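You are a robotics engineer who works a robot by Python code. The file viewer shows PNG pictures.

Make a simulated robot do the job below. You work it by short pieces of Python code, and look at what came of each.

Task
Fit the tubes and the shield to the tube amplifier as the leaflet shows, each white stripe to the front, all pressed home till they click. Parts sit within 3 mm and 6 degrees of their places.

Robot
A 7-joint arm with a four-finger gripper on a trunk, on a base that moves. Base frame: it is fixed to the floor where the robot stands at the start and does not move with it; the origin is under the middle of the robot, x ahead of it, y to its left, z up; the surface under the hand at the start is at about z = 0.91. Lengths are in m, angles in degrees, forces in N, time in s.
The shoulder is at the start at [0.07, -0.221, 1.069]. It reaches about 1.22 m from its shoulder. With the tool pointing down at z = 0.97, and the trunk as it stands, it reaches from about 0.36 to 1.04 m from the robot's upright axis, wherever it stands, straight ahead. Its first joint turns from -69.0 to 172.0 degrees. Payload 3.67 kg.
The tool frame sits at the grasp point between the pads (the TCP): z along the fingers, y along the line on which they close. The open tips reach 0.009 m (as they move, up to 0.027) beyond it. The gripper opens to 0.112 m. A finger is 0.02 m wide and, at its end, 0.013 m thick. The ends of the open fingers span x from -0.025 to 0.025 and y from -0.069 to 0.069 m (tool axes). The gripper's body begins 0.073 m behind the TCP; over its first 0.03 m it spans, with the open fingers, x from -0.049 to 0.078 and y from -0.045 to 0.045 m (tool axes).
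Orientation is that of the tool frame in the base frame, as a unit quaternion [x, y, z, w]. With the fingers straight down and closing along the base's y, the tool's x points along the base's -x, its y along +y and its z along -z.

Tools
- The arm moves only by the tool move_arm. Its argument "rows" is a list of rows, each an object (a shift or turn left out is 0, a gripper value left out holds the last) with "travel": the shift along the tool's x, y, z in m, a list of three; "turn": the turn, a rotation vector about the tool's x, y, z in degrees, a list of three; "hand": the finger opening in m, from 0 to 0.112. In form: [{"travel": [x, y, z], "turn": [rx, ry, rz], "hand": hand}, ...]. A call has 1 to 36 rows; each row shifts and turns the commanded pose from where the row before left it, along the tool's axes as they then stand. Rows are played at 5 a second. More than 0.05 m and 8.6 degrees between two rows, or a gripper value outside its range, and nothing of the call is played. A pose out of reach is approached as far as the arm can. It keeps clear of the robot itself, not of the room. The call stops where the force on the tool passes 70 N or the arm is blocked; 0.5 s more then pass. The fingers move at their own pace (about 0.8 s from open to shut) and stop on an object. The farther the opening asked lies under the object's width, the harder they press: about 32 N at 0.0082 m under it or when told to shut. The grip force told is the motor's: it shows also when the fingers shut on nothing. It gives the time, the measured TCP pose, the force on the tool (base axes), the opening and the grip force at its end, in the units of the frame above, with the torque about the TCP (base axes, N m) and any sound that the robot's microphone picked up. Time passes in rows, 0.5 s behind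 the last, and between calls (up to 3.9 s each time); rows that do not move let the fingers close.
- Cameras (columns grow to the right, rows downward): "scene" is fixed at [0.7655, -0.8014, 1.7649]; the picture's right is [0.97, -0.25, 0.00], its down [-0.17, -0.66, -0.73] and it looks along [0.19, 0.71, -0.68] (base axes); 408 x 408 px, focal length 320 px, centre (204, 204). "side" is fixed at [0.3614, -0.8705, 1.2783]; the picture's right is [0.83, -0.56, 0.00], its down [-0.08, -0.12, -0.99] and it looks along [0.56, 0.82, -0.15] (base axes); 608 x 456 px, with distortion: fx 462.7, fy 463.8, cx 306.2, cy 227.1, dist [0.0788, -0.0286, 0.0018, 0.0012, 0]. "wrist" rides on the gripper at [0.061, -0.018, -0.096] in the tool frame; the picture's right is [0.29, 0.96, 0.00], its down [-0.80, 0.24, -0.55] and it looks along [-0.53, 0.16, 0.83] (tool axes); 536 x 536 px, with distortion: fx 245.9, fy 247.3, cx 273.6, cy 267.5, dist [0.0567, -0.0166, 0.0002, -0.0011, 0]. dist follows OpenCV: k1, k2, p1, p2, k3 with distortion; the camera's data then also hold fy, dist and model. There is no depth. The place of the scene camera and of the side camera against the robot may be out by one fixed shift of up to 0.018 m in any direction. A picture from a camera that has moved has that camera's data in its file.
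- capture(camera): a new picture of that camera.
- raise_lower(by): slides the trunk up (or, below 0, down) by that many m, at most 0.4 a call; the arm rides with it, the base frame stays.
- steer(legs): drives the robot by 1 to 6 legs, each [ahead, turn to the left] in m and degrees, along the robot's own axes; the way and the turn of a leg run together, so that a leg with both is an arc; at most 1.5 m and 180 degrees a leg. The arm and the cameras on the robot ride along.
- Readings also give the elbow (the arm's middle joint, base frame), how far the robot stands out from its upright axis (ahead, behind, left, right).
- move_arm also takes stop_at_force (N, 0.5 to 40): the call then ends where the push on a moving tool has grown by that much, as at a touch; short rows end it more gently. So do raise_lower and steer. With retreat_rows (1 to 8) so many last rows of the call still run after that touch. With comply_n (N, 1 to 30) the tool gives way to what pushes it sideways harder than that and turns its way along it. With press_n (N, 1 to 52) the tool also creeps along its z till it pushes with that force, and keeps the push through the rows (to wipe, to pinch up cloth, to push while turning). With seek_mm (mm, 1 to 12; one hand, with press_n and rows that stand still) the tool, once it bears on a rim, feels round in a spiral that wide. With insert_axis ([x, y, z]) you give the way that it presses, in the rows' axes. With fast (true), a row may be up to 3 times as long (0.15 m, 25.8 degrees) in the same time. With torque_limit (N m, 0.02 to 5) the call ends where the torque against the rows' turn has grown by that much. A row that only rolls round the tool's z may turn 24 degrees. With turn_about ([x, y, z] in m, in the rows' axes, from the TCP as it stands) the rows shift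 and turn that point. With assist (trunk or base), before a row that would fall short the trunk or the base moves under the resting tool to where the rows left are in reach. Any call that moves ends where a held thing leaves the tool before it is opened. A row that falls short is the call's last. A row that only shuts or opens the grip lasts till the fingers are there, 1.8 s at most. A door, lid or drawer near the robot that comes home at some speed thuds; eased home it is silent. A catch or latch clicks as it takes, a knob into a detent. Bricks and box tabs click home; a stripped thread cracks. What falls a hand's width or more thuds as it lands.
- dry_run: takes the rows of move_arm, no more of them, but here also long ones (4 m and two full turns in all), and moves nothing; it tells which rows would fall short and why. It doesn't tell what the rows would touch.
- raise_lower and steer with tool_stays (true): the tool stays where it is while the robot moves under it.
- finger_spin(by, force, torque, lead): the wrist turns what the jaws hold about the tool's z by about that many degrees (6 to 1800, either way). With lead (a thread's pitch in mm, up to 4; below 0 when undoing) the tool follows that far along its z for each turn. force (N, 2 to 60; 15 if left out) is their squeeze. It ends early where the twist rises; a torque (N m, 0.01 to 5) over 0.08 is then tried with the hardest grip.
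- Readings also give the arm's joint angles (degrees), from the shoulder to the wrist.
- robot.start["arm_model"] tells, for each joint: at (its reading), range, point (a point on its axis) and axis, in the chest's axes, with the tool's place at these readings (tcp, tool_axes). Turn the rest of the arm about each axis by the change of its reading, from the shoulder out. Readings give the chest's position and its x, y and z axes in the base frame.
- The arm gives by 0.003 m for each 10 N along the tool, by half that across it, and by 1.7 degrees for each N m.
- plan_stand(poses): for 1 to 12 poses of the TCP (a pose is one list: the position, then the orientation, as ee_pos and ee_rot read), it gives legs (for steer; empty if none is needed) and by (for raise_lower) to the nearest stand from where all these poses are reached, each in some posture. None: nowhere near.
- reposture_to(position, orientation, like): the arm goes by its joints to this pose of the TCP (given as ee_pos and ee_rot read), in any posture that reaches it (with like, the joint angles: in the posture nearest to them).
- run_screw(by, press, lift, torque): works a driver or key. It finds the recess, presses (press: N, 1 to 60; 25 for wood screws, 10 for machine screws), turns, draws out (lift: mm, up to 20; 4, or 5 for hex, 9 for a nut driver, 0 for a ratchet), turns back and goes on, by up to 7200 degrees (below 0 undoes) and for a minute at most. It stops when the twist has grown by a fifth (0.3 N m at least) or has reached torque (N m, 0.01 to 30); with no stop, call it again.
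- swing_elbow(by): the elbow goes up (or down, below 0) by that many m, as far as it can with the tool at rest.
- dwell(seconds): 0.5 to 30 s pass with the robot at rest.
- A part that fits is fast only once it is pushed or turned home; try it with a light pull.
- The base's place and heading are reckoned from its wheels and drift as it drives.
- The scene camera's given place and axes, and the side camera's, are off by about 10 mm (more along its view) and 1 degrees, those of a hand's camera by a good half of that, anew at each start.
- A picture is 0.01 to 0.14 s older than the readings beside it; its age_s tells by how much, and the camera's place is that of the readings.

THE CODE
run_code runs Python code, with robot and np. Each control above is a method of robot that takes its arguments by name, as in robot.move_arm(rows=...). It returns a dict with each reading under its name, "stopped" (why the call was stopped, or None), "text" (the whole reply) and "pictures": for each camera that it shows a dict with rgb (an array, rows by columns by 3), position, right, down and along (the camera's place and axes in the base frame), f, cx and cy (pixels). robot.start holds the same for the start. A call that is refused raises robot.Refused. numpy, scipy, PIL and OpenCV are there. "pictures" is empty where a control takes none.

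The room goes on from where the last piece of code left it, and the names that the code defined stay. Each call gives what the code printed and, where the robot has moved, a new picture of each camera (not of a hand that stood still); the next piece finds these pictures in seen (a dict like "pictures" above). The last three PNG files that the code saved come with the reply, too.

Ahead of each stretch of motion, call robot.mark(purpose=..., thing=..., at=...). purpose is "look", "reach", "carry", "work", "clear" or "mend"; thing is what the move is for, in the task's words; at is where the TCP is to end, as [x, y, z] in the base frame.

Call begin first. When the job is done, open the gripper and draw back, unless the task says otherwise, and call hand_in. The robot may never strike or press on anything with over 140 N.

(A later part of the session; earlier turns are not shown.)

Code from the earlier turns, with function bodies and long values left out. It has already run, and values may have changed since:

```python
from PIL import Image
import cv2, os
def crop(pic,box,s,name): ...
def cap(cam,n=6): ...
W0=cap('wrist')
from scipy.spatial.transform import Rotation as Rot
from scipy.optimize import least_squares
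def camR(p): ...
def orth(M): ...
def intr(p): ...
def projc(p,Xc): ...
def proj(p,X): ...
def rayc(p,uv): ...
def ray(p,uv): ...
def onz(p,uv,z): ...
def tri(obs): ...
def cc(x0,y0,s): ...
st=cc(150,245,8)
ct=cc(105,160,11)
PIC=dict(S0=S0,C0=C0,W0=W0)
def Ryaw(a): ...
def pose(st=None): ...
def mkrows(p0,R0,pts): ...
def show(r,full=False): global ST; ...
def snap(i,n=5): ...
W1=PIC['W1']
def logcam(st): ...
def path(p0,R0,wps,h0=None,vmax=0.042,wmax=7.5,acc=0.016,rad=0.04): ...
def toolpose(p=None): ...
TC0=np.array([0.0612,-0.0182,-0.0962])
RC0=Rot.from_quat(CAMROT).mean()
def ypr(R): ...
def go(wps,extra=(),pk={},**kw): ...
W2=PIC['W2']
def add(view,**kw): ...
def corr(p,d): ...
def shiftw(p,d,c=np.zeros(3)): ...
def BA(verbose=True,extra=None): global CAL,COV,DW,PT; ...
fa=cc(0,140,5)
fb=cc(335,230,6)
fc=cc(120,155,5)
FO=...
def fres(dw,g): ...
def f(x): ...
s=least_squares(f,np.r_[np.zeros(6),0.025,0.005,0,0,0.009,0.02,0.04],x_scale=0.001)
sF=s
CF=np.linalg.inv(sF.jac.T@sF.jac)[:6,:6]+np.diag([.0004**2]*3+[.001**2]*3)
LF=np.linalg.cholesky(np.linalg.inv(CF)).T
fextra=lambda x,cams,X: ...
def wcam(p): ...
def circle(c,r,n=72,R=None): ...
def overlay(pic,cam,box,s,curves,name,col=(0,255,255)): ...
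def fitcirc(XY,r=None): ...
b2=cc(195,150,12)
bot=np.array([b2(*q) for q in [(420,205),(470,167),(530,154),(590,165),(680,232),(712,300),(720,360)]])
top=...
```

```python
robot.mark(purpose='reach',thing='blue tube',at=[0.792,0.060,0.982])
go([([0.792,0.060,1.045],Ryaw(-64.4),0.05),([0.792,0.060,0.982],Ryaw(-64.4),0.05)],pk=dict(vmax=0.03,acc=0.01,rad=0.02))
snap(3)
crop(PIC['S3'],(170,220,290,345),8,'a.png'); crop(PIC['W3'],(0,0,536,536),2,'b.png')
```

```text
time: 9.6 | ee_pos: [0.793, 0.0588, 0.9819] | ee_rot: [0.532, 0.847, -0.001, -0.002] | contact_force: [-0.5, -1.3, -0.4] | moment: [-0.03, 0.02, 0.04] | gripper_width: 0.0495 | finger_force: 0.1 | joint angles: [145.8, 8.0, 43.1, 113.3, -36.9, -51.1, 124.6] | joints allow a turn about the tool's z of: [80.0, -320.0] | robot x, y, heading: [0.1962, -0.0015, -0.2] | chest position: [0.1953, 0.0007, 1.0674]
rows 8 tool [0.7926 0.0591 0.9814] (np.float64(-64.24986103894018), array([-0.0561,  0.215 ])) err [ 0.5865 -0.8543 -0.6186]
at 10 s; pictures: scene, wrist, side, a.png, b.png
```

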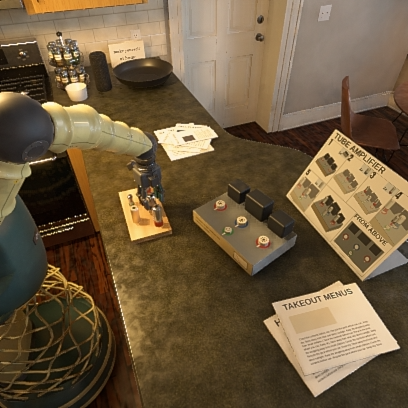

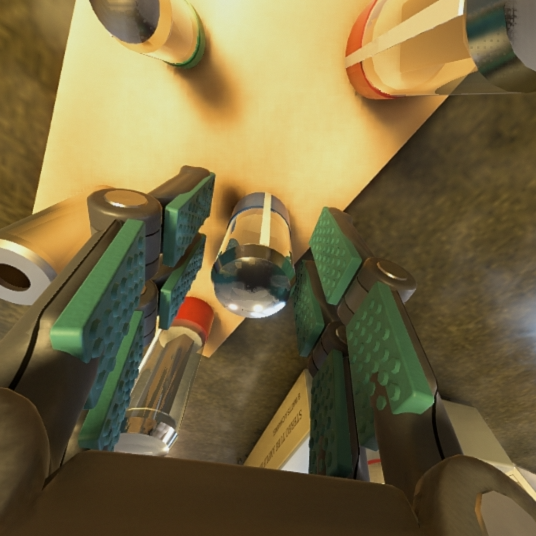

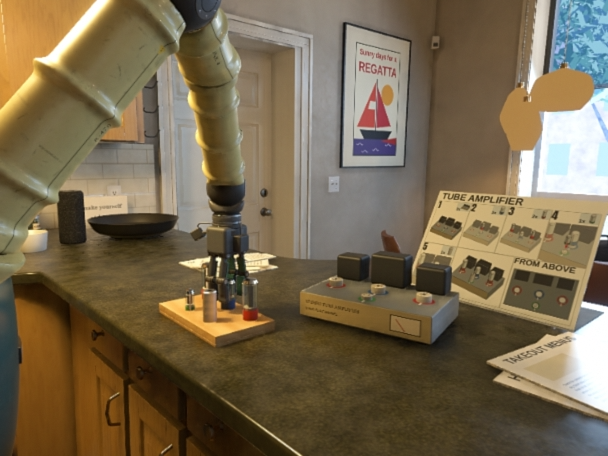

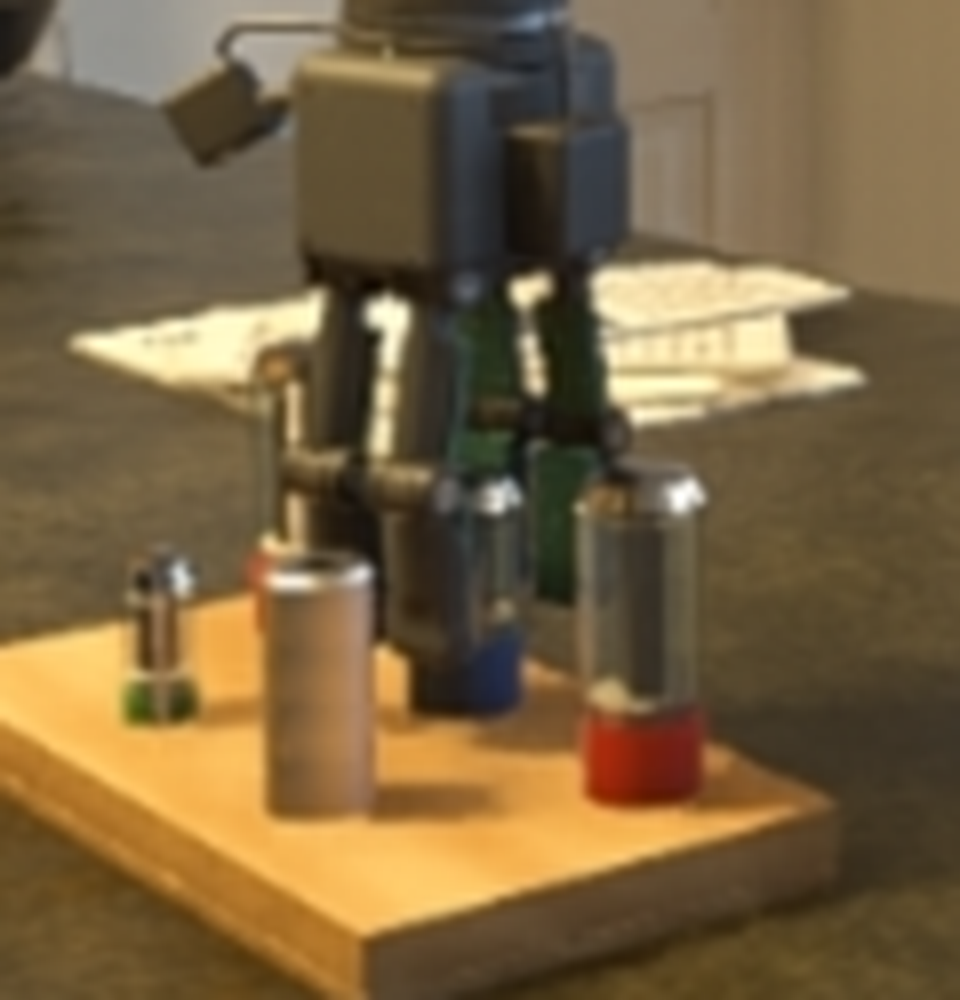

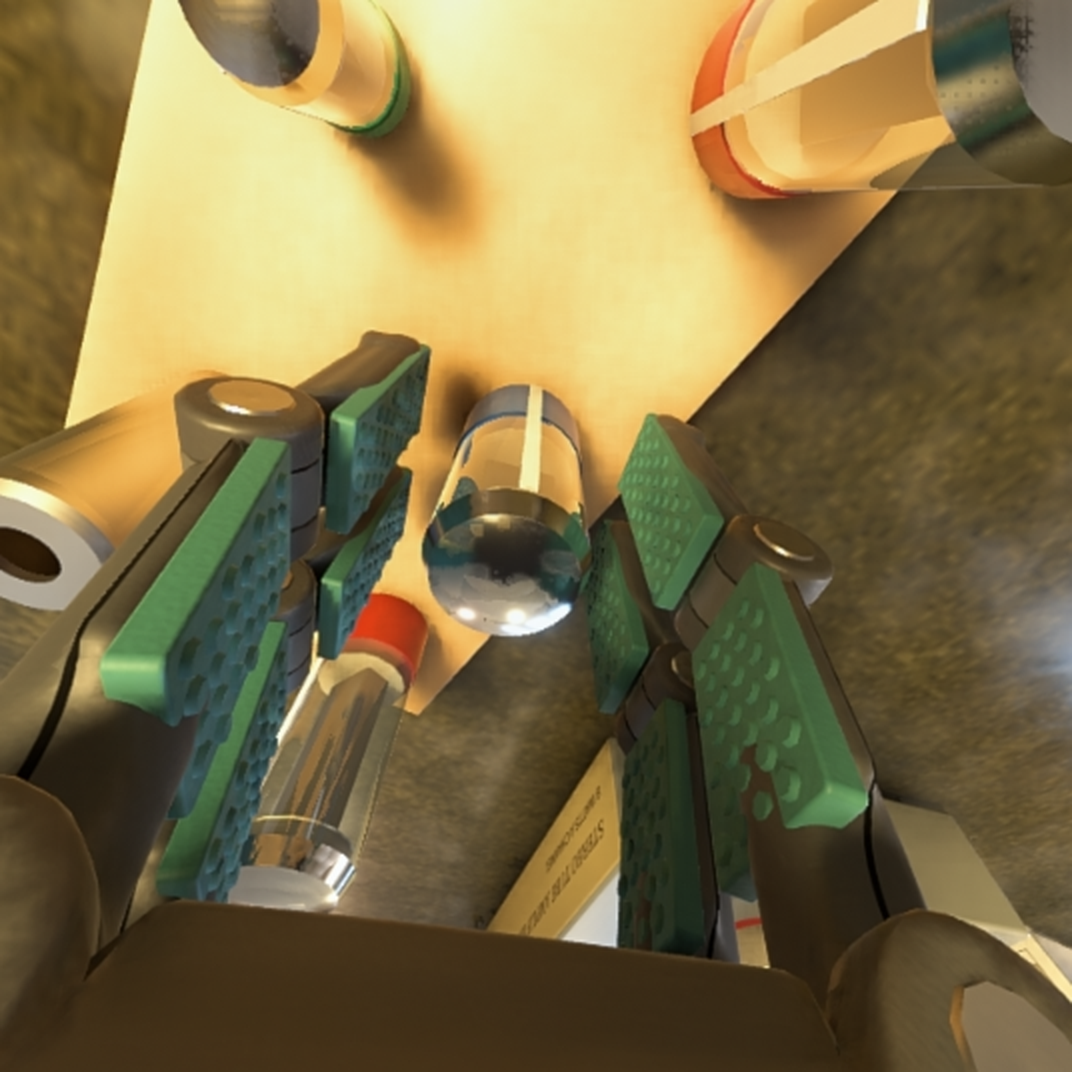

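```python
W3=PIC['W3'];c3=wcam(W3);ZT=0.931
p,R=toolpose(W3)
overlay(W3,c3,(200,180,310,330),7,[circle([p[0],p[1],ZT],0.015),circle([p[0],p[1],ZT+0.022],0.015),circle([p[0],p[1],ZT+0.053],0.015),np.linspace([p[0],p[1],ZT],[p[0],p[1],ZT+.05],12)+R.apply([0.0152,0,0])],'a.png')
crop(W3,(100,280,230,470),6,'b.png')
crop(W3,(330,0,536,130),6,'c.png')
```

```text
at 10 s; pictures: a.png, b.png, c.png
```

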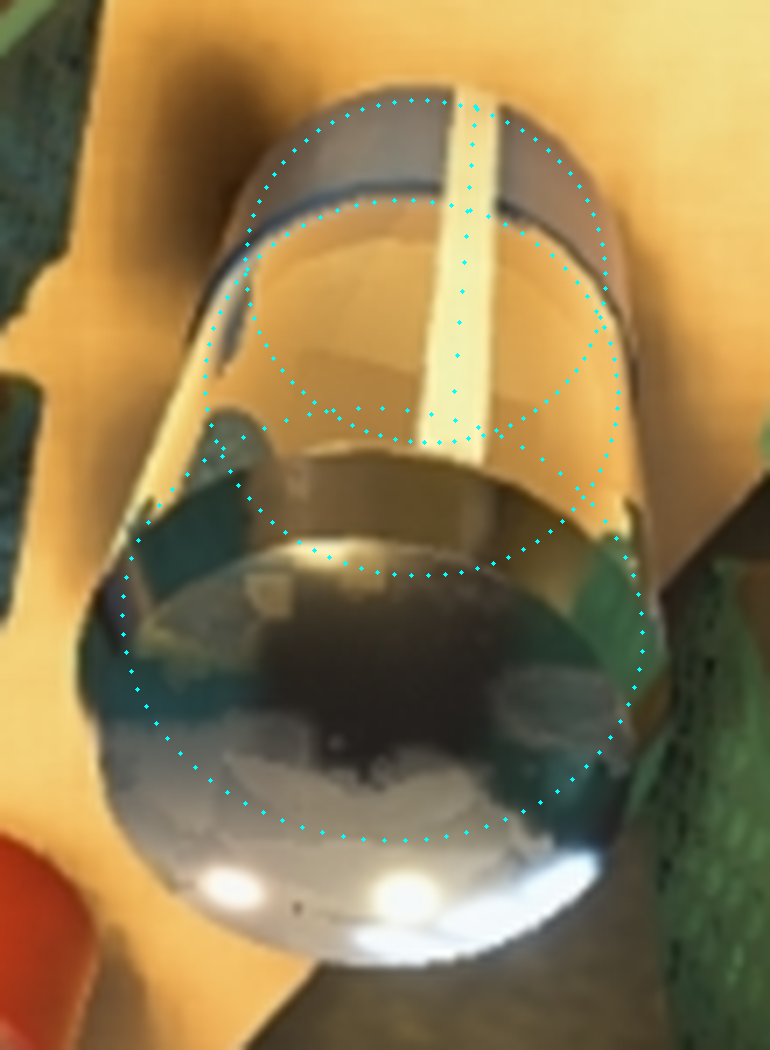

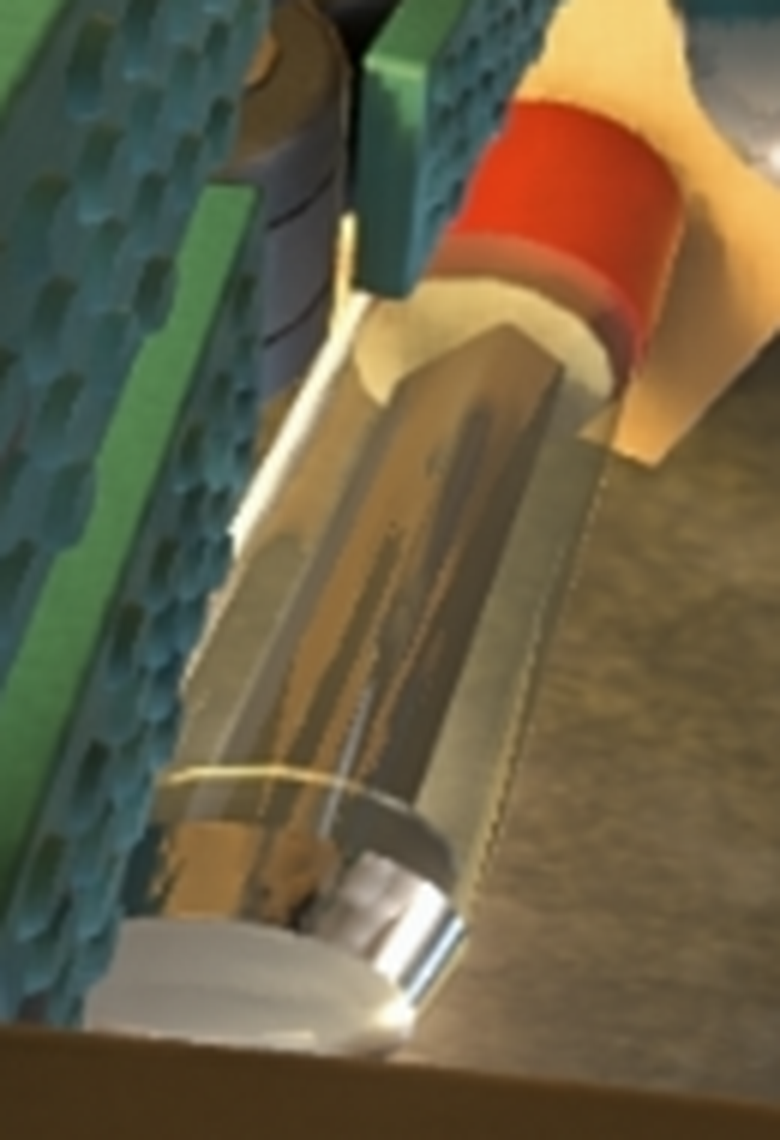

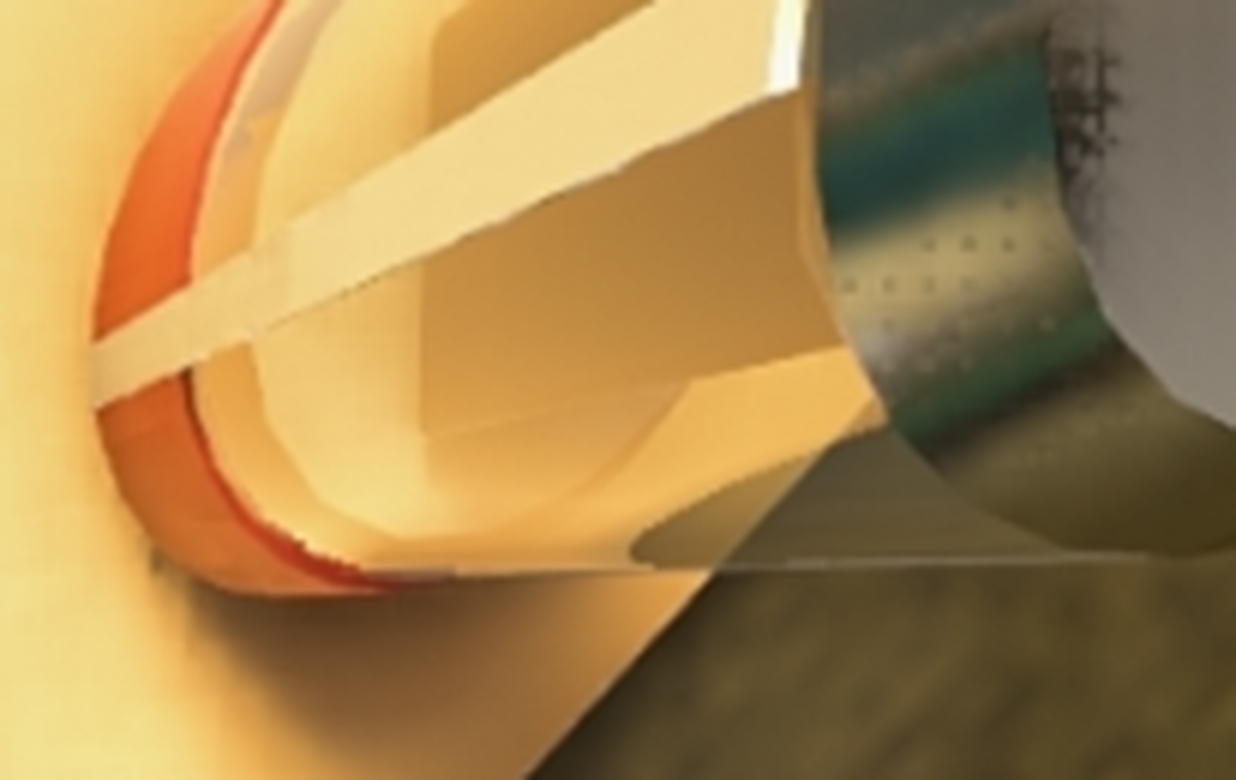

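```python
r=show(robot.move_arm(rows=[dict(hand=0.019)]));logcam(r)
PIC['W4']=cap('wrist');W4=PIC['W4'];p,R=toolpose(W4);print(p,ypr(R))
def tubecurves(p,R,zb,r=0.016,hs=(0,0.022,0.056),ang=0,off=(0,0)):
    o=np.array([off[0],off[1],0])
    cs=[circle(p+R.apply(o+[0,0,zb-h]),r,R=R) for h in hs]
    d=np.array([np.cos(np.radians(ang)),np.sin(np.radians(ang)),0])*r
    cs.append(p+R.apply(np.linspace(o+d+[0,0,zb],o+d+[0,0,zb-hs[-1]],12))); return cs
overlay(W4,wcam(W4),(190,180,320,330),7,tubecurves(p,R,p[2]-ZT),'a.png')
```

```text
time: 10.4 | ee_pos: [0.7931, 0.0586, 0.9816] | ee_rot: [0.532, 0.847, -0.001, -0.002] | contact_force: [0.3, 0.4, 0.5] | mean force: [0.03, 0.12, 0.02] | moment: [0.02, -0.01, 0.01] | gripper_width: 0.0309 | finger_force: 31.4 | joint angles: [145.8, 8.0, 43.1, 113.3, -36.9, -51.1, 124.5] | joints allow a turn about the tool's z of: [80.0, -320.0] | robot x, y, heading: [0.1963, -0.0015, -0.2] | chest position: [0.1953, 0.0008, 1.0674]
[0.7927 0.059  0.9812] (np.float64(-64.24662375253914), array([-0.0602,  0.23  ]))
at 10 s; pictures: scene, wrist, side, a.png
```

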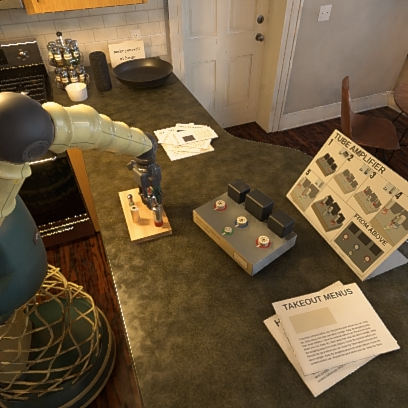

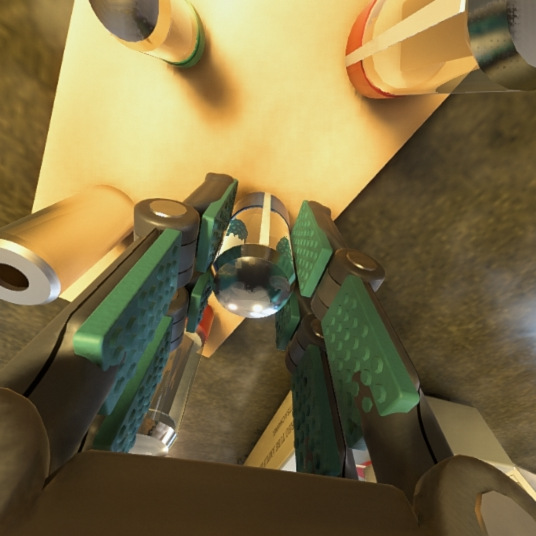

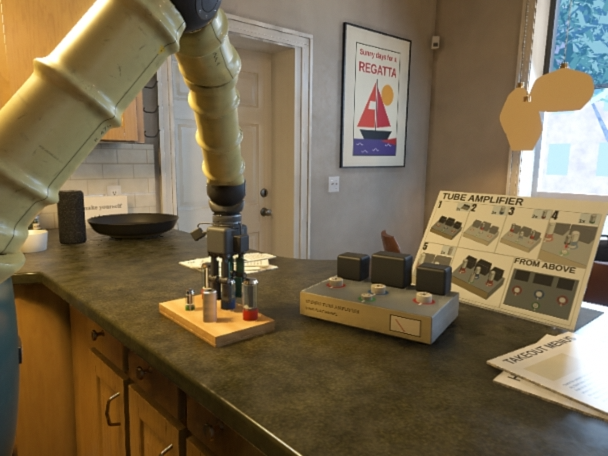

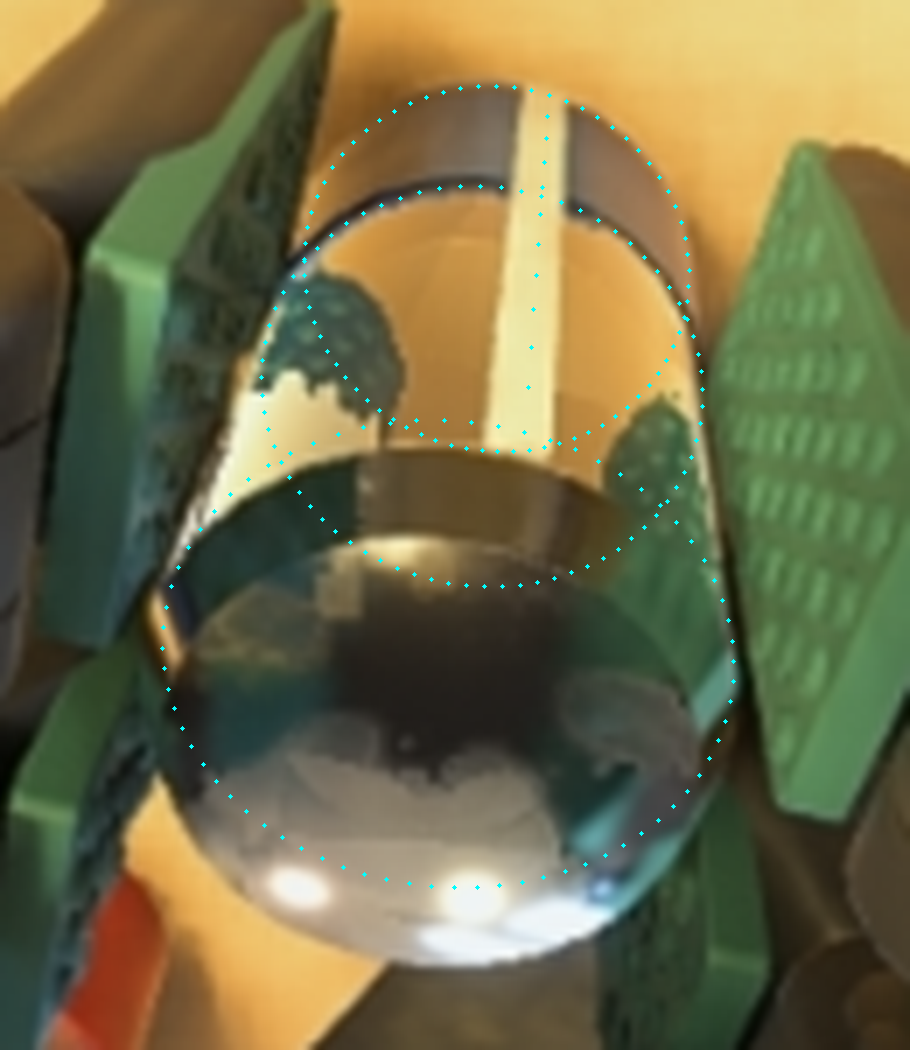

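```python
AY=23.6; ZB_blue=p[2]-ZT
sB=PT['sB']
robot.mark(purpose='carry',thing='blue tube',at=[float(sB[0]),float(sB[1]),float(sB[2]+ZB_blue)])
go([([p[0],p[1],1.02],R),([p[0],p[1],1.125],Ryaw(-55)),([sB[0]-0.02,sB[1]+0.014,1.125],Ryaw(AY-1)),([sB[0],sB[1],1.098],Ryaw(AY-1))],pk=dict(vmax=0.04,acc=0.008,rad=0.05),extra=[{}])
snap(5)
crop(PIC['S5'],(310,190,450,320),8,'a.png'); crop(PIC['W5'],(0,0,536,536),2,'b.png')
```

```text
time: 14.9 | ee_pos: [1.0688, -0.1323, 1.0995] | ee_rot: [-0.196, 0.981, 0.001, 0.0] | contact_force: [-0.5, 0.0, -1.0] | moment: [0.02, 0.01, 0.0] | gripper_width: 0.0309 | finger_force: 31.6 | joint angles: [125.4, 24.2, 57.6, 73.4, -54.9, -85.7, 15.8] | joints allow a turn about the tool's z of: [200.0, -190.0] | robot x, y, heading: [0.1963, -0.0015, -0.2] | chest position: [0.1974, -0.0008, 1.0703]
rows 21 tool [ 1.0686 -0.1322  1.1001] (np.float64(22.615450921036402), array([-0.135 ,  0.0543])) err [-1.4151  0.6332  2.1219]
at 15 s; pictures: scene, wrist, side, a.png, b.png
```

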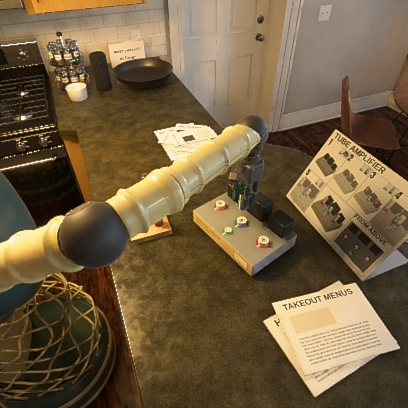

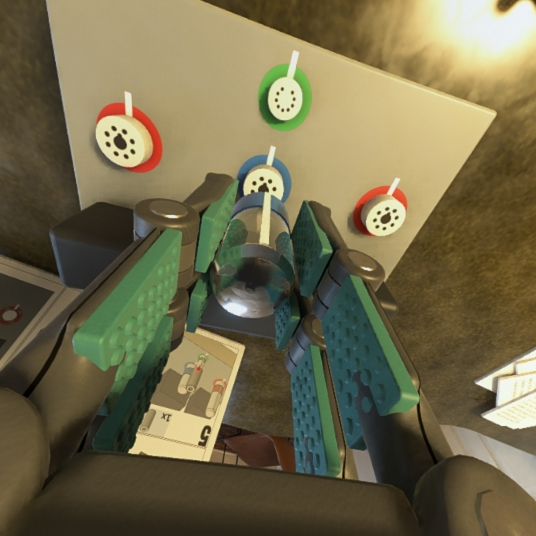

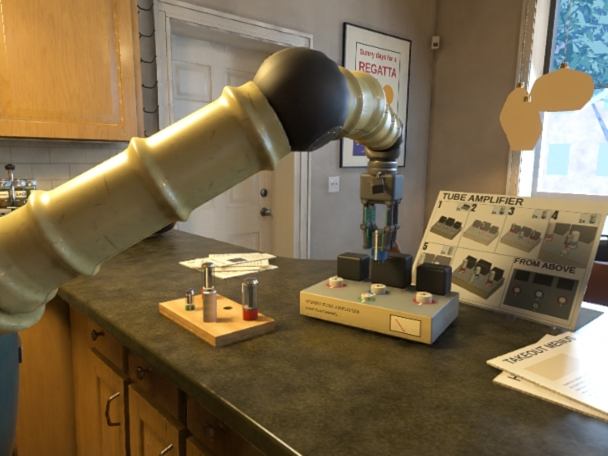

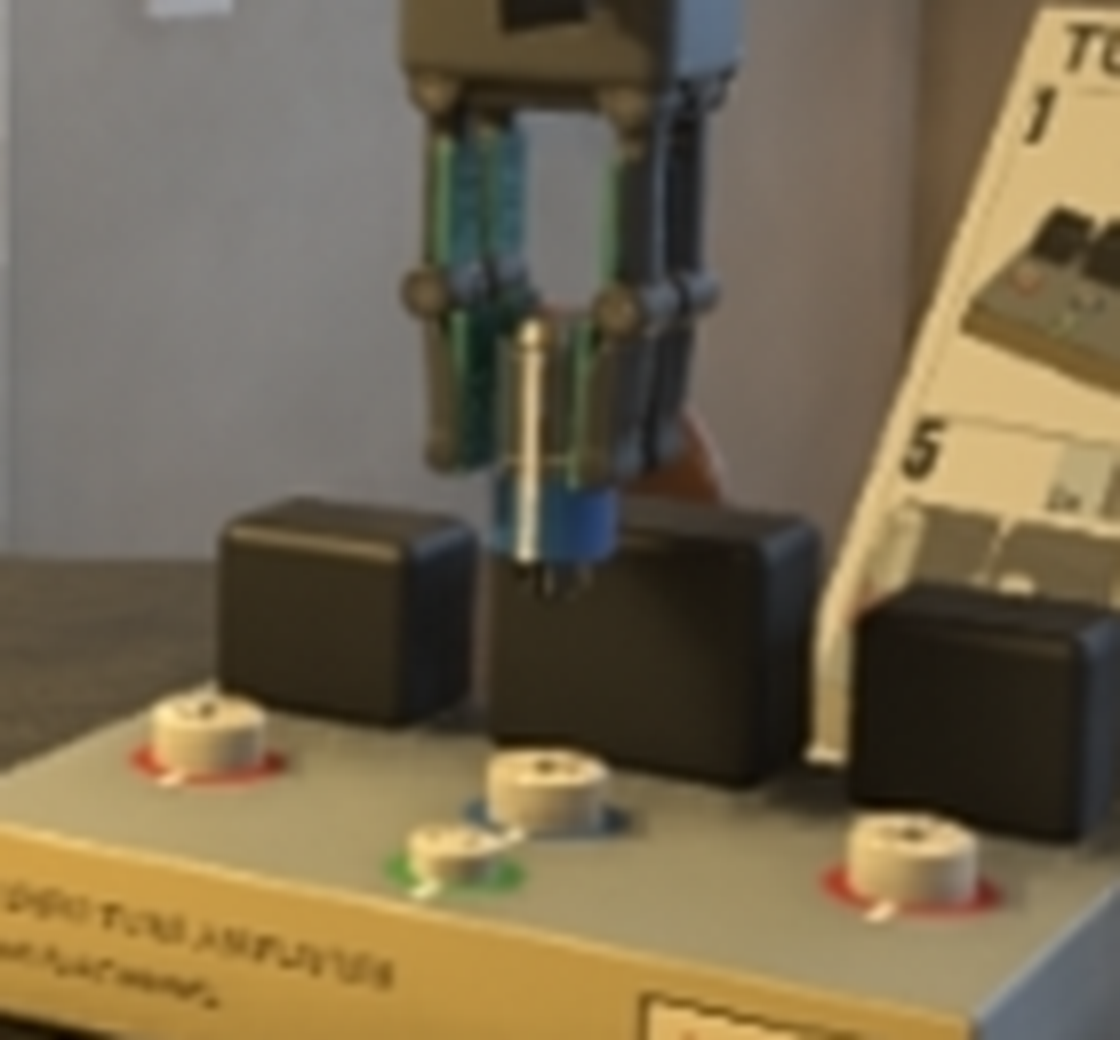

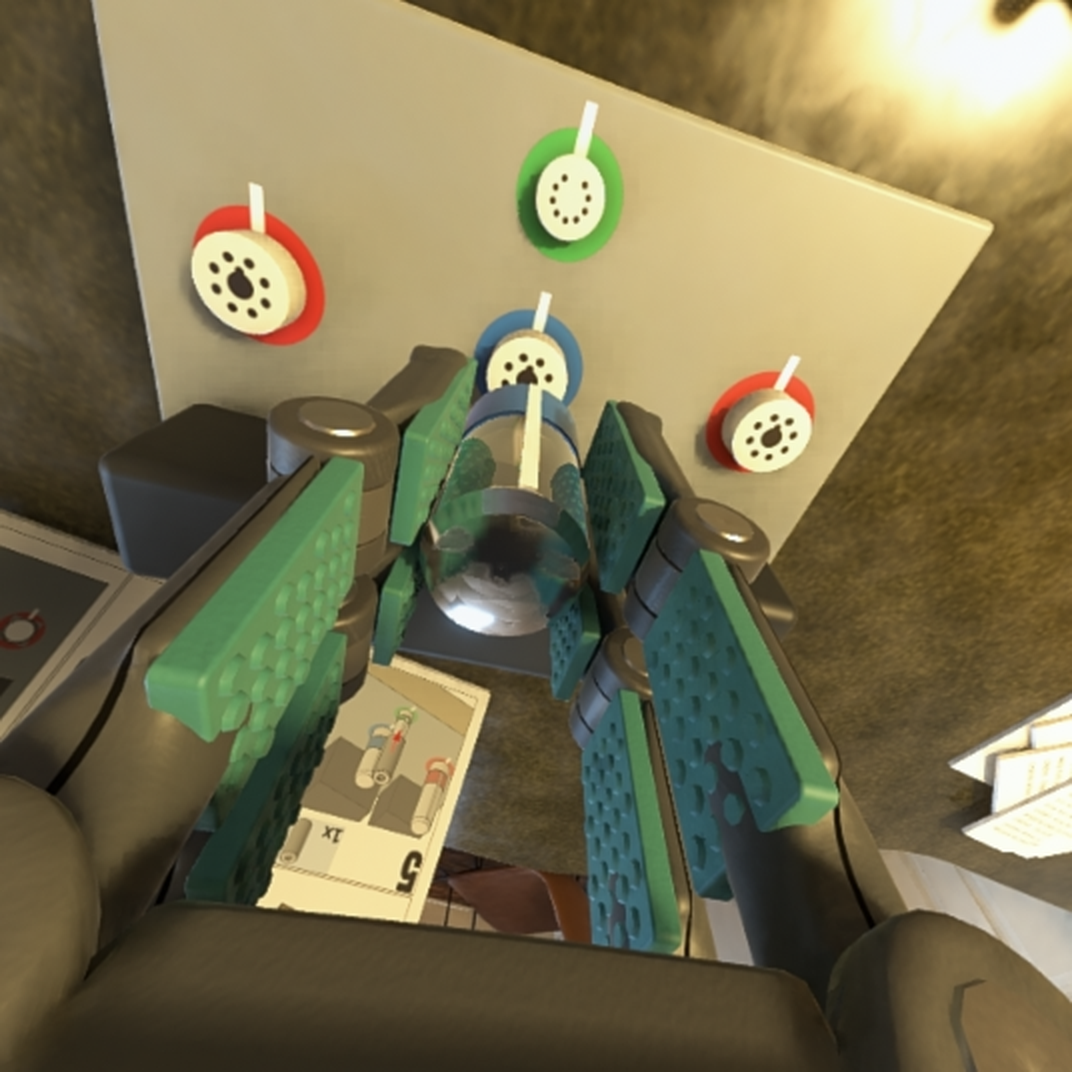

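```python
W5=PIC['W5'];c5=wcam(W5)
def tiles(pic,cam,keys,name,half=22,s=9,cols=3):
    ims=[];org={}
    for k in keys:
        uv=proj(cam,PT[k]); x0,y0=int(uv[0])-half,int(uv[1])-half
        im=np.array(Image.fromarray(pic['rgb']).crop((x0,y0,x0+2*half,y0+2*half)).resize((2*half*s,)*2,Image.LANCZOS))
        q=(uv-[x0,y0])*s; cv2.circle(im,(int(q[0]),int(q[1])),2,(0,255,255),-1); cv2.putText(im,k,(4,18),0,0.6,(255,0,255),2)
        i=len(ims); org[k]=cc(x0-(i%cols)*2*half,y0-(i//cols)*2*half,s); ims.append(im); print(k,(q+[(i%cols)*2*half*s,(i//cols)*2*half*s]).round())
    while len(ims)%cols: ims.append(np.zeros_like(ims[0]))
    Image.fromarray(np.vstack([np.hstack(ims[i:i+cols]) for i in range(0,len(ims),cols)])).save(name); return org
o5=tiles(W5,c5,['sRR','sB','sRL','sG','mRR','mB','mRL','mG','aFLt'],'a.png')
def blobs(pic,cam,c,rad=0.013,th=0.72):
    g=pic['rgb'].astype(float).mean(2); m=np.zeros(g.shape,np.uint8)
    cv2.fillPoly(m,[np.round(proj(cam,circle(c,rad))-0.5).astype(np.int32)],1)
    w=np.percentile(g[m>0],80); b=((g<w*th)&(m>0)).astype(np.uint8); n,l=cv2.connectedComponents(b,connectivity=4); out=[]
    for i in range(1,n):
        mm=cv2.dilate((l==i).astype(np.uint8),np.ones((3,3)))>0; mm&=(l==0)|(l==i)
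        yy,xx=np.nonzero(mm); ww=np.clip(w-g[mm],0,None); uv=np.array([xx@ww,yy@ww])/ww.sum()+0.5
        X=onz(cam,uv,c[2]); d=X-c; out.append((uv,(l==i).sum(),np.hypot(*d[:2])*1000,(np.degrees(np.arctan2(d[1],d[0]))-180-AY)%360))
    return sorted(out,key=lambda o:o[3])
for k in ['sRR','sB','sRL','sG']:
    print(k)
    for b in blobs(W5,c5,PT[k],0.0085 if k=='sG' else 0.013): print('  ',b[0],b[1],round(b[2],2),round(b[3],1))
```

```text
sRR [202. 200.]
sB [599. 206.]
sRL [993. 202.]
sG [206. 602.]
mRR [595. 598.]
mB [998. 597.]
mRL [202. 996.]
mG [598. 997.]
aFLt [990. 995.]
sRR
   [114.0074 128.5474] 24 8.28 20.2
   [107.1448 133.9996] 23 8.19 68.7
   [108.1935 144.4263] 21 8.46 115.8
   [116.1764 153.728 ] 21 8.91 161.4
   [126.1374 156.5796] 20 9.24 204.3
   [132.796  151.6974] 20 9.29 246.5
   [120.1524 142.3046] 157 0.45 283.0
   [132.3048 141.5839] 21 9.04 289.2
   [124.531  131.8237] 22 8.62 333.9
sB
   [261.7526 178.9175] 16 8.3 18.5
   [254.3826 183.3412] 16 8.01 67.1
   [258.4751 195.4641] 273 5.58 157.5
   [273.5157 200.0528] 37 11.82 242.4
   [274.3975 189.1265] 14 9.36 289.2
   [270.0833 181.4141] 16 8.8 332.6
sRL
   [387.2259 208.9979] 13 8.18 19.2
   [378.9674 212.9223] 14 8.04 68.2
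   [374.9862 220.2862] 12 8.3 116.3
   [377.2982 226.816 ] 13 8.91 162.7
   [384.4255 228.6328] 9 9.34 205.4
   [392.3678 224.9975] 11 9.48 247.0
   [385.9684 218.6197] 88 0.61 272.5
   [396.648  217.8005] 11 9.21 288.7
   [394.6474 210.9762] 13 8.74 332.9
sG
   [282.3083  89.069 ] 10 5.5 35.2
   [277.857   93.5601] 7 5.55 74.7
   [276.3803 100.1856] 10 5.77 112.2
   [278.257  106.6041] 9 6.1 148.8
   [282.6645 110.2777] 10 6.38 182.9
   [288.1106 109.9097] 10 6.47 216.8
   [292.4645 105.7283] 10 6.41 250.1
   [294.1359  99.2007] 8 6.2 284.0
   [292.4621  92.6537] 10 5.93 319.4
at 15 s; pictures: a.png
```

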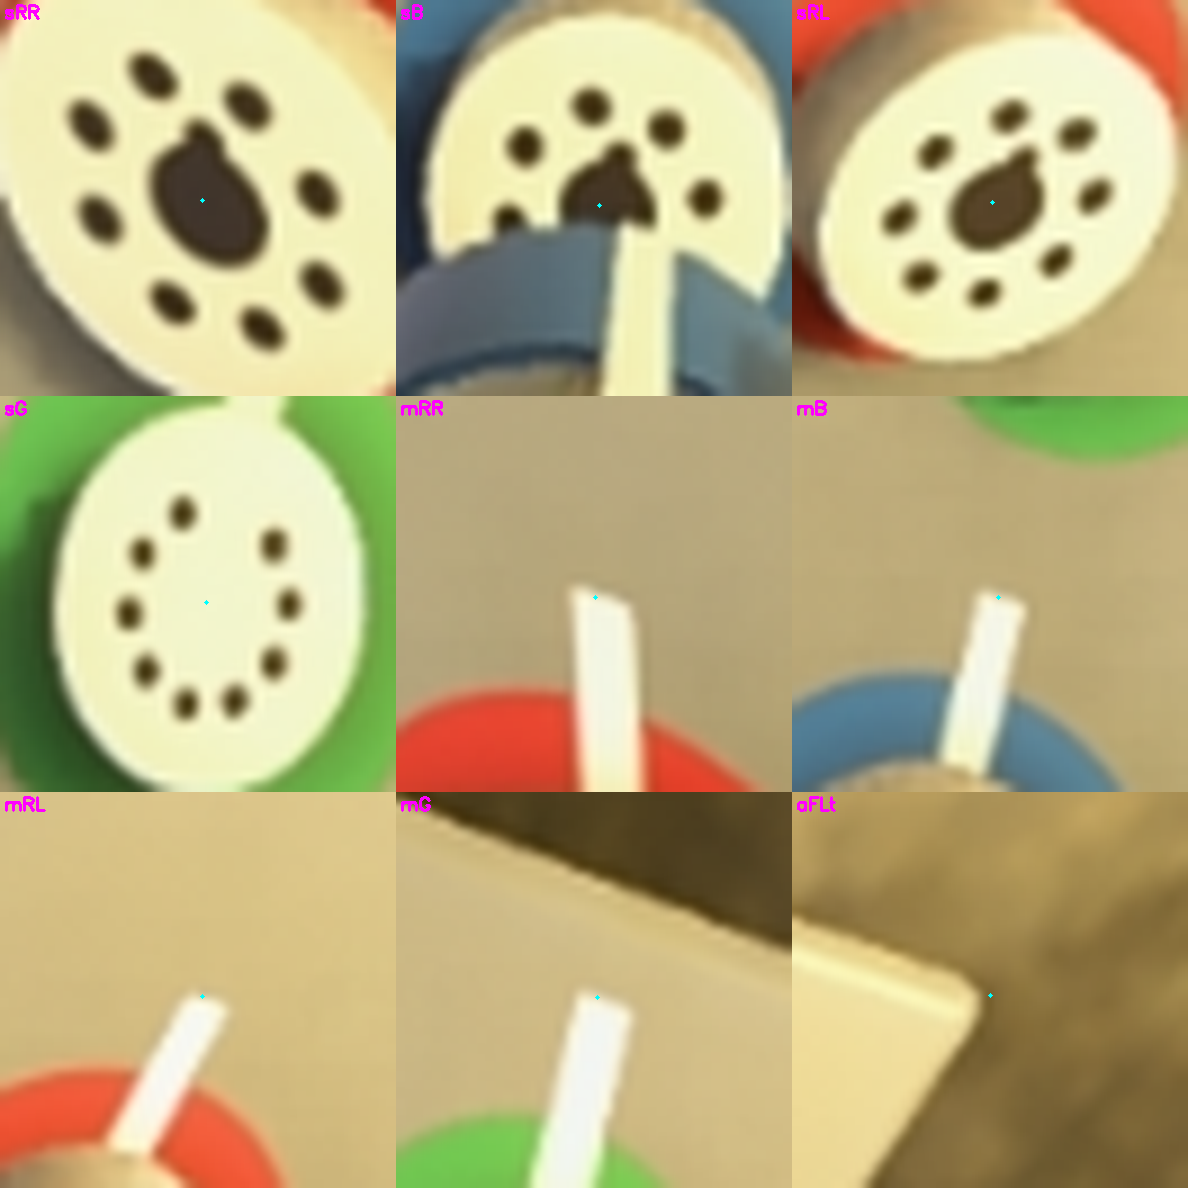

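```python
def sockfit(pic,cam,k):
    c=PT[k]; rp=0.00595 if k=='sG' else 0.00873
    bs=[b for b in blobs(pic,cam,c,0.0085 if k=='sG' else 0.013) if abs(b[2]-rp*1000)<1.5]
    med=np.median([b[1] for b in bs]); bs=[b for b in bs if 0.5*med<b[1]<1.7*med]
    X=onz(cam,np.array([b[0] for b in bs]),c[2])[:,:2]; a=np.array([b[3] for b in bs])
    a=np.round(a/36)*36 if k=='sG' else np.round((a-22.5)/45)*45+22.5
    def f(x):
        t=np.radians(a+180+x[2]); return (x[:2]+(x[3] if len(bs)>6 else rp)*np.c_[np.cos(t),np.sin(t)]-X).ravel()*1000
    s=least_squares(f,[c[0],c[1],AY,rp]); print(k,len(bs),s.x,'d',(s.x[:2]-c[:2])*1000,'res',np.abs(s.fun).max().round(2))
    return np.array([s.x[0],s.x[1],c[2]])
for k in ['sRR','sB','sRL','sG']: add('W5',**{k:proj(c5,sockfit(W5,c5,k))})
add('W5',mRR=o5['mRR'](600,595),mB=o5['mB'](1004,597),mRL=o5['mRL'](210,998),mG=o5['mG'](607,1001))
add('W3',tBR=cc(100,280,6)(654,467))
BA(extra=fextra)
c5=wcam(W5)
for k in ['sRR','sB','sRL','sG']: sockfit(W5,c5,k)
for k in ['RR','B','RL','G']: d=PT['s'+k]-PT['m'+k]; print(np.degrees(np.arctan2(d[1],d[0])))
p,R=toolpose(W5)
overlay(W5,c5,(215,150,315,270),9,tubecurves(p,R,ZB_blue)+[circle([p[0],p[1],PT['sB'][2]],0.00873)],'a.png')
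```

```text
sRR 8 [ 1.1084 -0.2299 23.6059  0.0087] d [0.135  0.5623] res 0.05
sB 4 [ 1.0699 -0.1321 23.4551  0.0087] d [-0.0672  0.7421] res 0.06
sRL 8 [ 1.0241 -0.0373 23.6264  0.0088] d [0.0693 0.7379] res 0.06
sG 9 [ 1.0149 -0.1561 23.6678  0.006 ] d [0.1883 0.4544] res 0.04
cost 27.700296832189224 244 102
wrist t(tool,mm) [-4.3622  9.7762 11.3871] +- [0.4081 0.4371 0.7376] rot [ 0.0364 -0.283   0.16  ] +- [0.0714 0.0734 0.0664]
side [ 0.0033  0.0013  0.0009 -0.0054  0.0009 -0.0124] scene [ 0.0058  0.007  -0.0037 -0.0161 -0.0076 -0.002 ]
W0 [-3.4336 -1.1893 -0.1008] [-0.0087  0.0193 -0.1355]
W1 [0.2279 0.2667 0.2754] [ 0.0551 -0.0565  0.0081]
W2 [-0.173  -0.1042 -0.1393] [ 0.0019  0.0376 -0.0278]
W3 [-0.0363  0.0081 -0.032 ] [ 0.0024  0.0029 -0.002 ]
W5 [ 0.0021 -0.1456 -0.0242] [-0.0118 -0.0022 -0.0016]
sRL [ 1.024  -0.0378  0.9884] [0.5 0.5 0.9] {'S0': (0.2, 0.1), 'C0': (0.1, -0.0), 'W0': (0.0, -0.0), 'W1': (0.1, -0.0), 'W2': (0.0, 0.0), 'W5': (0.0, -0.0)}
sB [ 1.0698 -0.1324  0.9883] [0.5 0.5 0.9] {'S0': (-0.3, -0.0), 'C0': (0.0, 0.0), 'W0': (-0.1, -0.0), 'W1': (-0.0, 0.1), 'W2': (0.1, -0.0), 'W5': (-0.1, -0.0)}
sRR [ 1.1082 -0.23    0.9882] [0.6 0.6 0.9] {'S0': (-0.0, 0.1), 'C0': (0.0, -0.0), 'W0': (0.1, 0.1), 'W1': (0.1, 0.1), 'W2': (-0.0, 0.1), 'W5': (-0.0, -0.0)}
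sG [ 1.0149 -0.1563  0.9824] [0.5 0.5 0.9] {'S0': (0.5, -0.0), 'C0': (-0.0, 0.1), 'W0': (0.1, 0.0), 'W1': (0.0, 0.1), 'W2': (-0.0, -0.1), 'W5': (0.1, -0.0)}
aFLt [ 0.9265 -0.0321  0.9728] [0.6 0.6 1. ] {'S0': (-0.1, -0.7), 'C0': (0.1, -0.7), 'W0': (0.1, 0.1), 'W1': (0.0, -0.2), 'W2': (-0.4, 0.3)}
aFRt [ 1.0462 -0.3049  0.9728] [0.8 0.8 1. ] {'S0': (0.1, -0.3), 'C0': (0.4, -0.3), 'W0': (-0.0, -0.3), 'W1': (0.1, -0.2), 'W2': (-0.3, 0.5)}
aFLb [ 0.9265 -0.0323  0.9194] [0.6 0.6 1.1] {'S0': (-0.3, 0.1), 'C0': (-0.2, -0.4), 'W0': (-0.3, -0.1), 'W1': (-0.2, 0.2), 'W2': (0.2, -0.1)}
aFRb [ 1.0462 -0.305   0.9193] [0.8 0.8 1.1] {'S0': (-0.4, 0.0), 'C0': (-0.0, -0.1), 'W0': (-0.1, 0.2), 'W1': (-0.1, 0.1)}
aBRt [ 1.2254 -0.228   0.973 ] [1.9 1.6 1. ] {'S0': (0.1, -0.2), 'C0': (-0.1, 0.1)}
tFL [0.674  0.1782 0.9313] [1.  1.4 1. ] {'S0': (-0.0, -0.1), 'C0': (0.3, -0.0), 'W0': (0.0, -0.1)}
tFR [ 0.7019 -0.0811  0.9312] [0.6 0.8 1. ] {'S0': (-0.0, -0.2), 'C0': (0.2, -0.3), 'W0': (0.0, 0.1), 'W1': (-0.1, -0.3), 'W2': (0.0, 0.1)}
tBR [ 0.841  -0.0654  0.9314] [0.5 0.7 0.9] {'S0': (0.1, 0.4), 'C0': (-0.1, 0.3), 'W0': (-0.1, -0.2), 'W1': (0.3, 0.3), 'W3': (-0.0, -0.0)}
shT [0.7273 0.0071 0.9957] [0.5 0.6 0.9] {'S0': (-0.1, 0.1), 'C0': (-0.2, 0.0), 'W0': (0.1, 0.1), 'W1': (-0.0, 0.0), 'W2': (-0.0, 0.0)}
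tBL [0.8133 0.1927 0.9313] [0.7 0.7 1. ] {'W2': (0.1, 0.0), 'C0': (-0.1, 0.3)}
mRL [ 0.9963 -0.0498  0.9732] [0.5 0.6 0.9] {'W1': (-0.0, -0.0), 'W2': (0.1, -0.2), 'W0': (-0.2, -0.2), 'C0': (-0.2, 0.2), 'W5': (-0.0, 0.1)}
mB [ 1.0424 -0.1443  0.9731] [0.6 0.6 1. ] {'W1': (-0.1, 0.0), 'W2': (-0.1, -0.4), 'W0': (-0.2, 0.0), 'C0': (-0.1, 0.1), 'W5': (0.0, 0.1)}
mRR [ 1.0807 -0.2421  0.9732] [0.7 0.7 1. ] {'W1': (-0.2, 0.1), 'W2': (-0.2, -0.5), 'W0': (0.0, -0.2), 'C0': (0.0, 0.3), 'W5': (0.0, 0.1)}
mG [ 0.9913 -0.1668  0.9732] [0.6 0.6 1. ] {'W1': (0.1, 0.0), 'W2': (0.0, -0.4), 'W0': (-0.1, 0.0), 'C0': (0.1, 0.1), 'W5': (-0.1, 0.0)}
sRR 8 [ 1.1082 -0.2298 23.6211  0.0087] d [0.0086 0.2049] res 0.05
sB 4 [ 1.0698 -0.1321 23.4723  0.0087] d [-0.0206  0.253 ] res 0.05
sRL 8 [ 1.024  -0.0375 23.6483  0.0087] d [0.0205 0.2484] res 0.06
sG 9 [ 1.0149 -0.1562 23.6881  0.006 ] d [0.0298 0.1635] res 0.04
23.849137695889905
23.36699947726691
23.41883729609548
23.876228807748785
at 15 s; pictures: a.png
```

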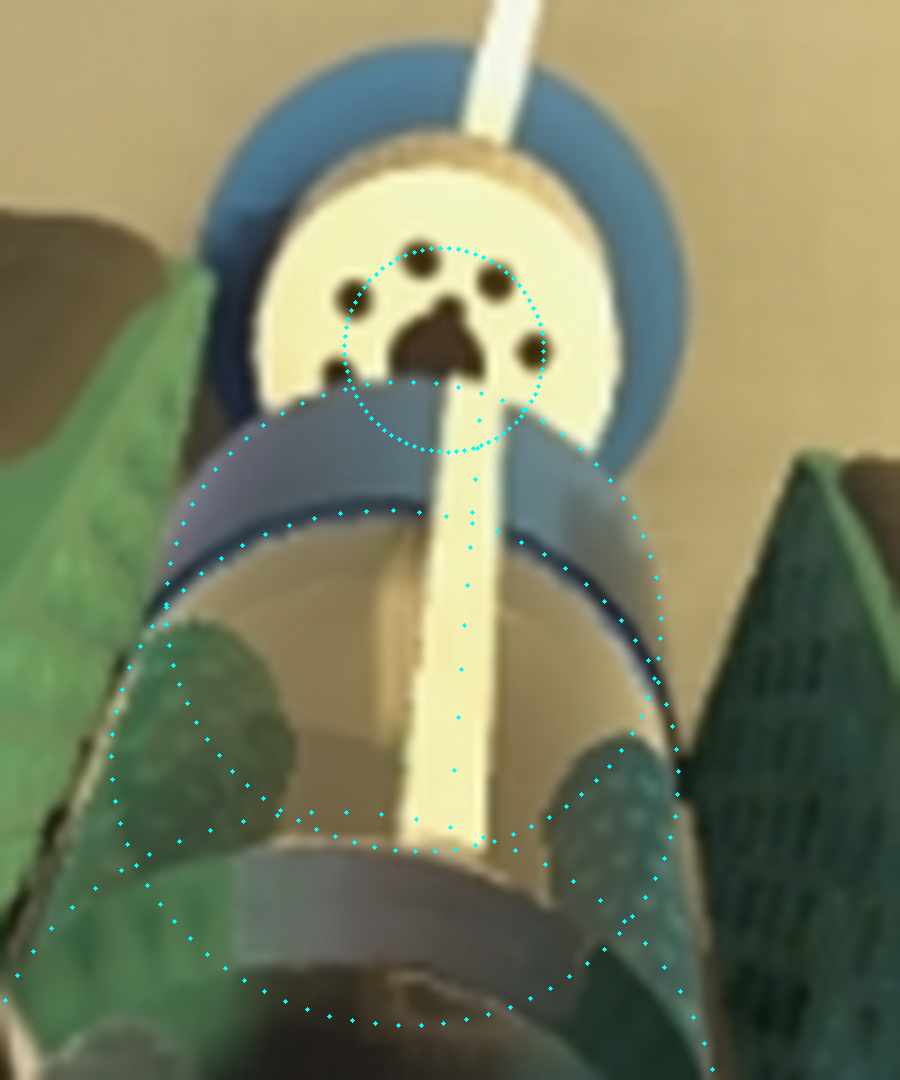

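```python
SK={k:sockfit(W5,c5,k) for k in ['sRR','sB','sRL','sG']}
ZT=0.9313; ZB_blue=0.9812-ZT
tg=SK['sB']-Ryaw(AY).apply([0,-0.0003,0])
go([(tg+[0,0,ZB_blue+0.018],Ryaw(AY-0.2))],pk=dict(vmax=0.02,acc=0.008),extra=[{}])
snap(6);W6=PIC['W6'];p,R=toolpose(W6)
overlay(W6,wcam(W6),(215,150,315,270),9,tubecurves(p,R,ZB_blue,off=(0,-0.0003))+[circle(SK['sB'],0.016),circle(SK['sB']-[0,0,0.0152],0.023)],'a.png')
crop(PIC['S6'],(345,240,415,310),14,'b.png')
for k in ['sRR','sRL','sG']: sockfit(W6,wcam(W6),k)
```

```text
sRR 8 [ 1.1082 -0.2298 23.6211  0.0087] d [0.0086 0.2049] res 0.05
sB 4 [ 1.0698 -0.1321 23.4723  0.0087] d [-0.0206  0.253 ] res 0.05
sRL 8 [ 1.024  -0.0375 23.6483  0.0087] d [0.0205 0.2484] res 0.06
sG 9 [ 1.0149 -0.1562 23.6881  0.006 ] d [0.0298 0.1635] res 0.04
time: 16.4 | ee_pos: [1.0705, -0.1328, 1.0564] | ee_rot: [-0.201, 0.98, -0.001, -0.001] | contact_force: [-0.1, 0.4, -0.7] | moment: [0.03, 0.02, 0.0] | gripper_width: 0.0309 | finger_force: 32.1 | joint angles: [123.5, 24.7, 56.7, 75.6, -56.2, -82.5, 16.3] | joints allow a turn about the tool's z of: [200.0, -190.0] | robot x, y, heading: [0.1963, -0.0015, -0.2] | chest position: [0.1974, -0.0009, 1.07]
rows 6 tool [ 1.0689 -0.1319  1.0549] (np.float64(23.109113755862875), array([-0.1321, -0.1066])) err [-0.7661 -0.0536 -1.2905]
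sRR 4 [ 1.1066 -0.2293 23.7422  0.0087] d [-1.628   0.6749] res 0.07
sRL 6 [ 1.0229 -0.039  23.7772  0.0087] d [-1.1426 -1.2237] res 0.1
sG 9 [ 1.0139 -0.1564 23.7503  0.0059] d [-0.9372 -0.0198] res 0.04
at 16 s; pictures: scene, wrist, side, a.png, b.png
```

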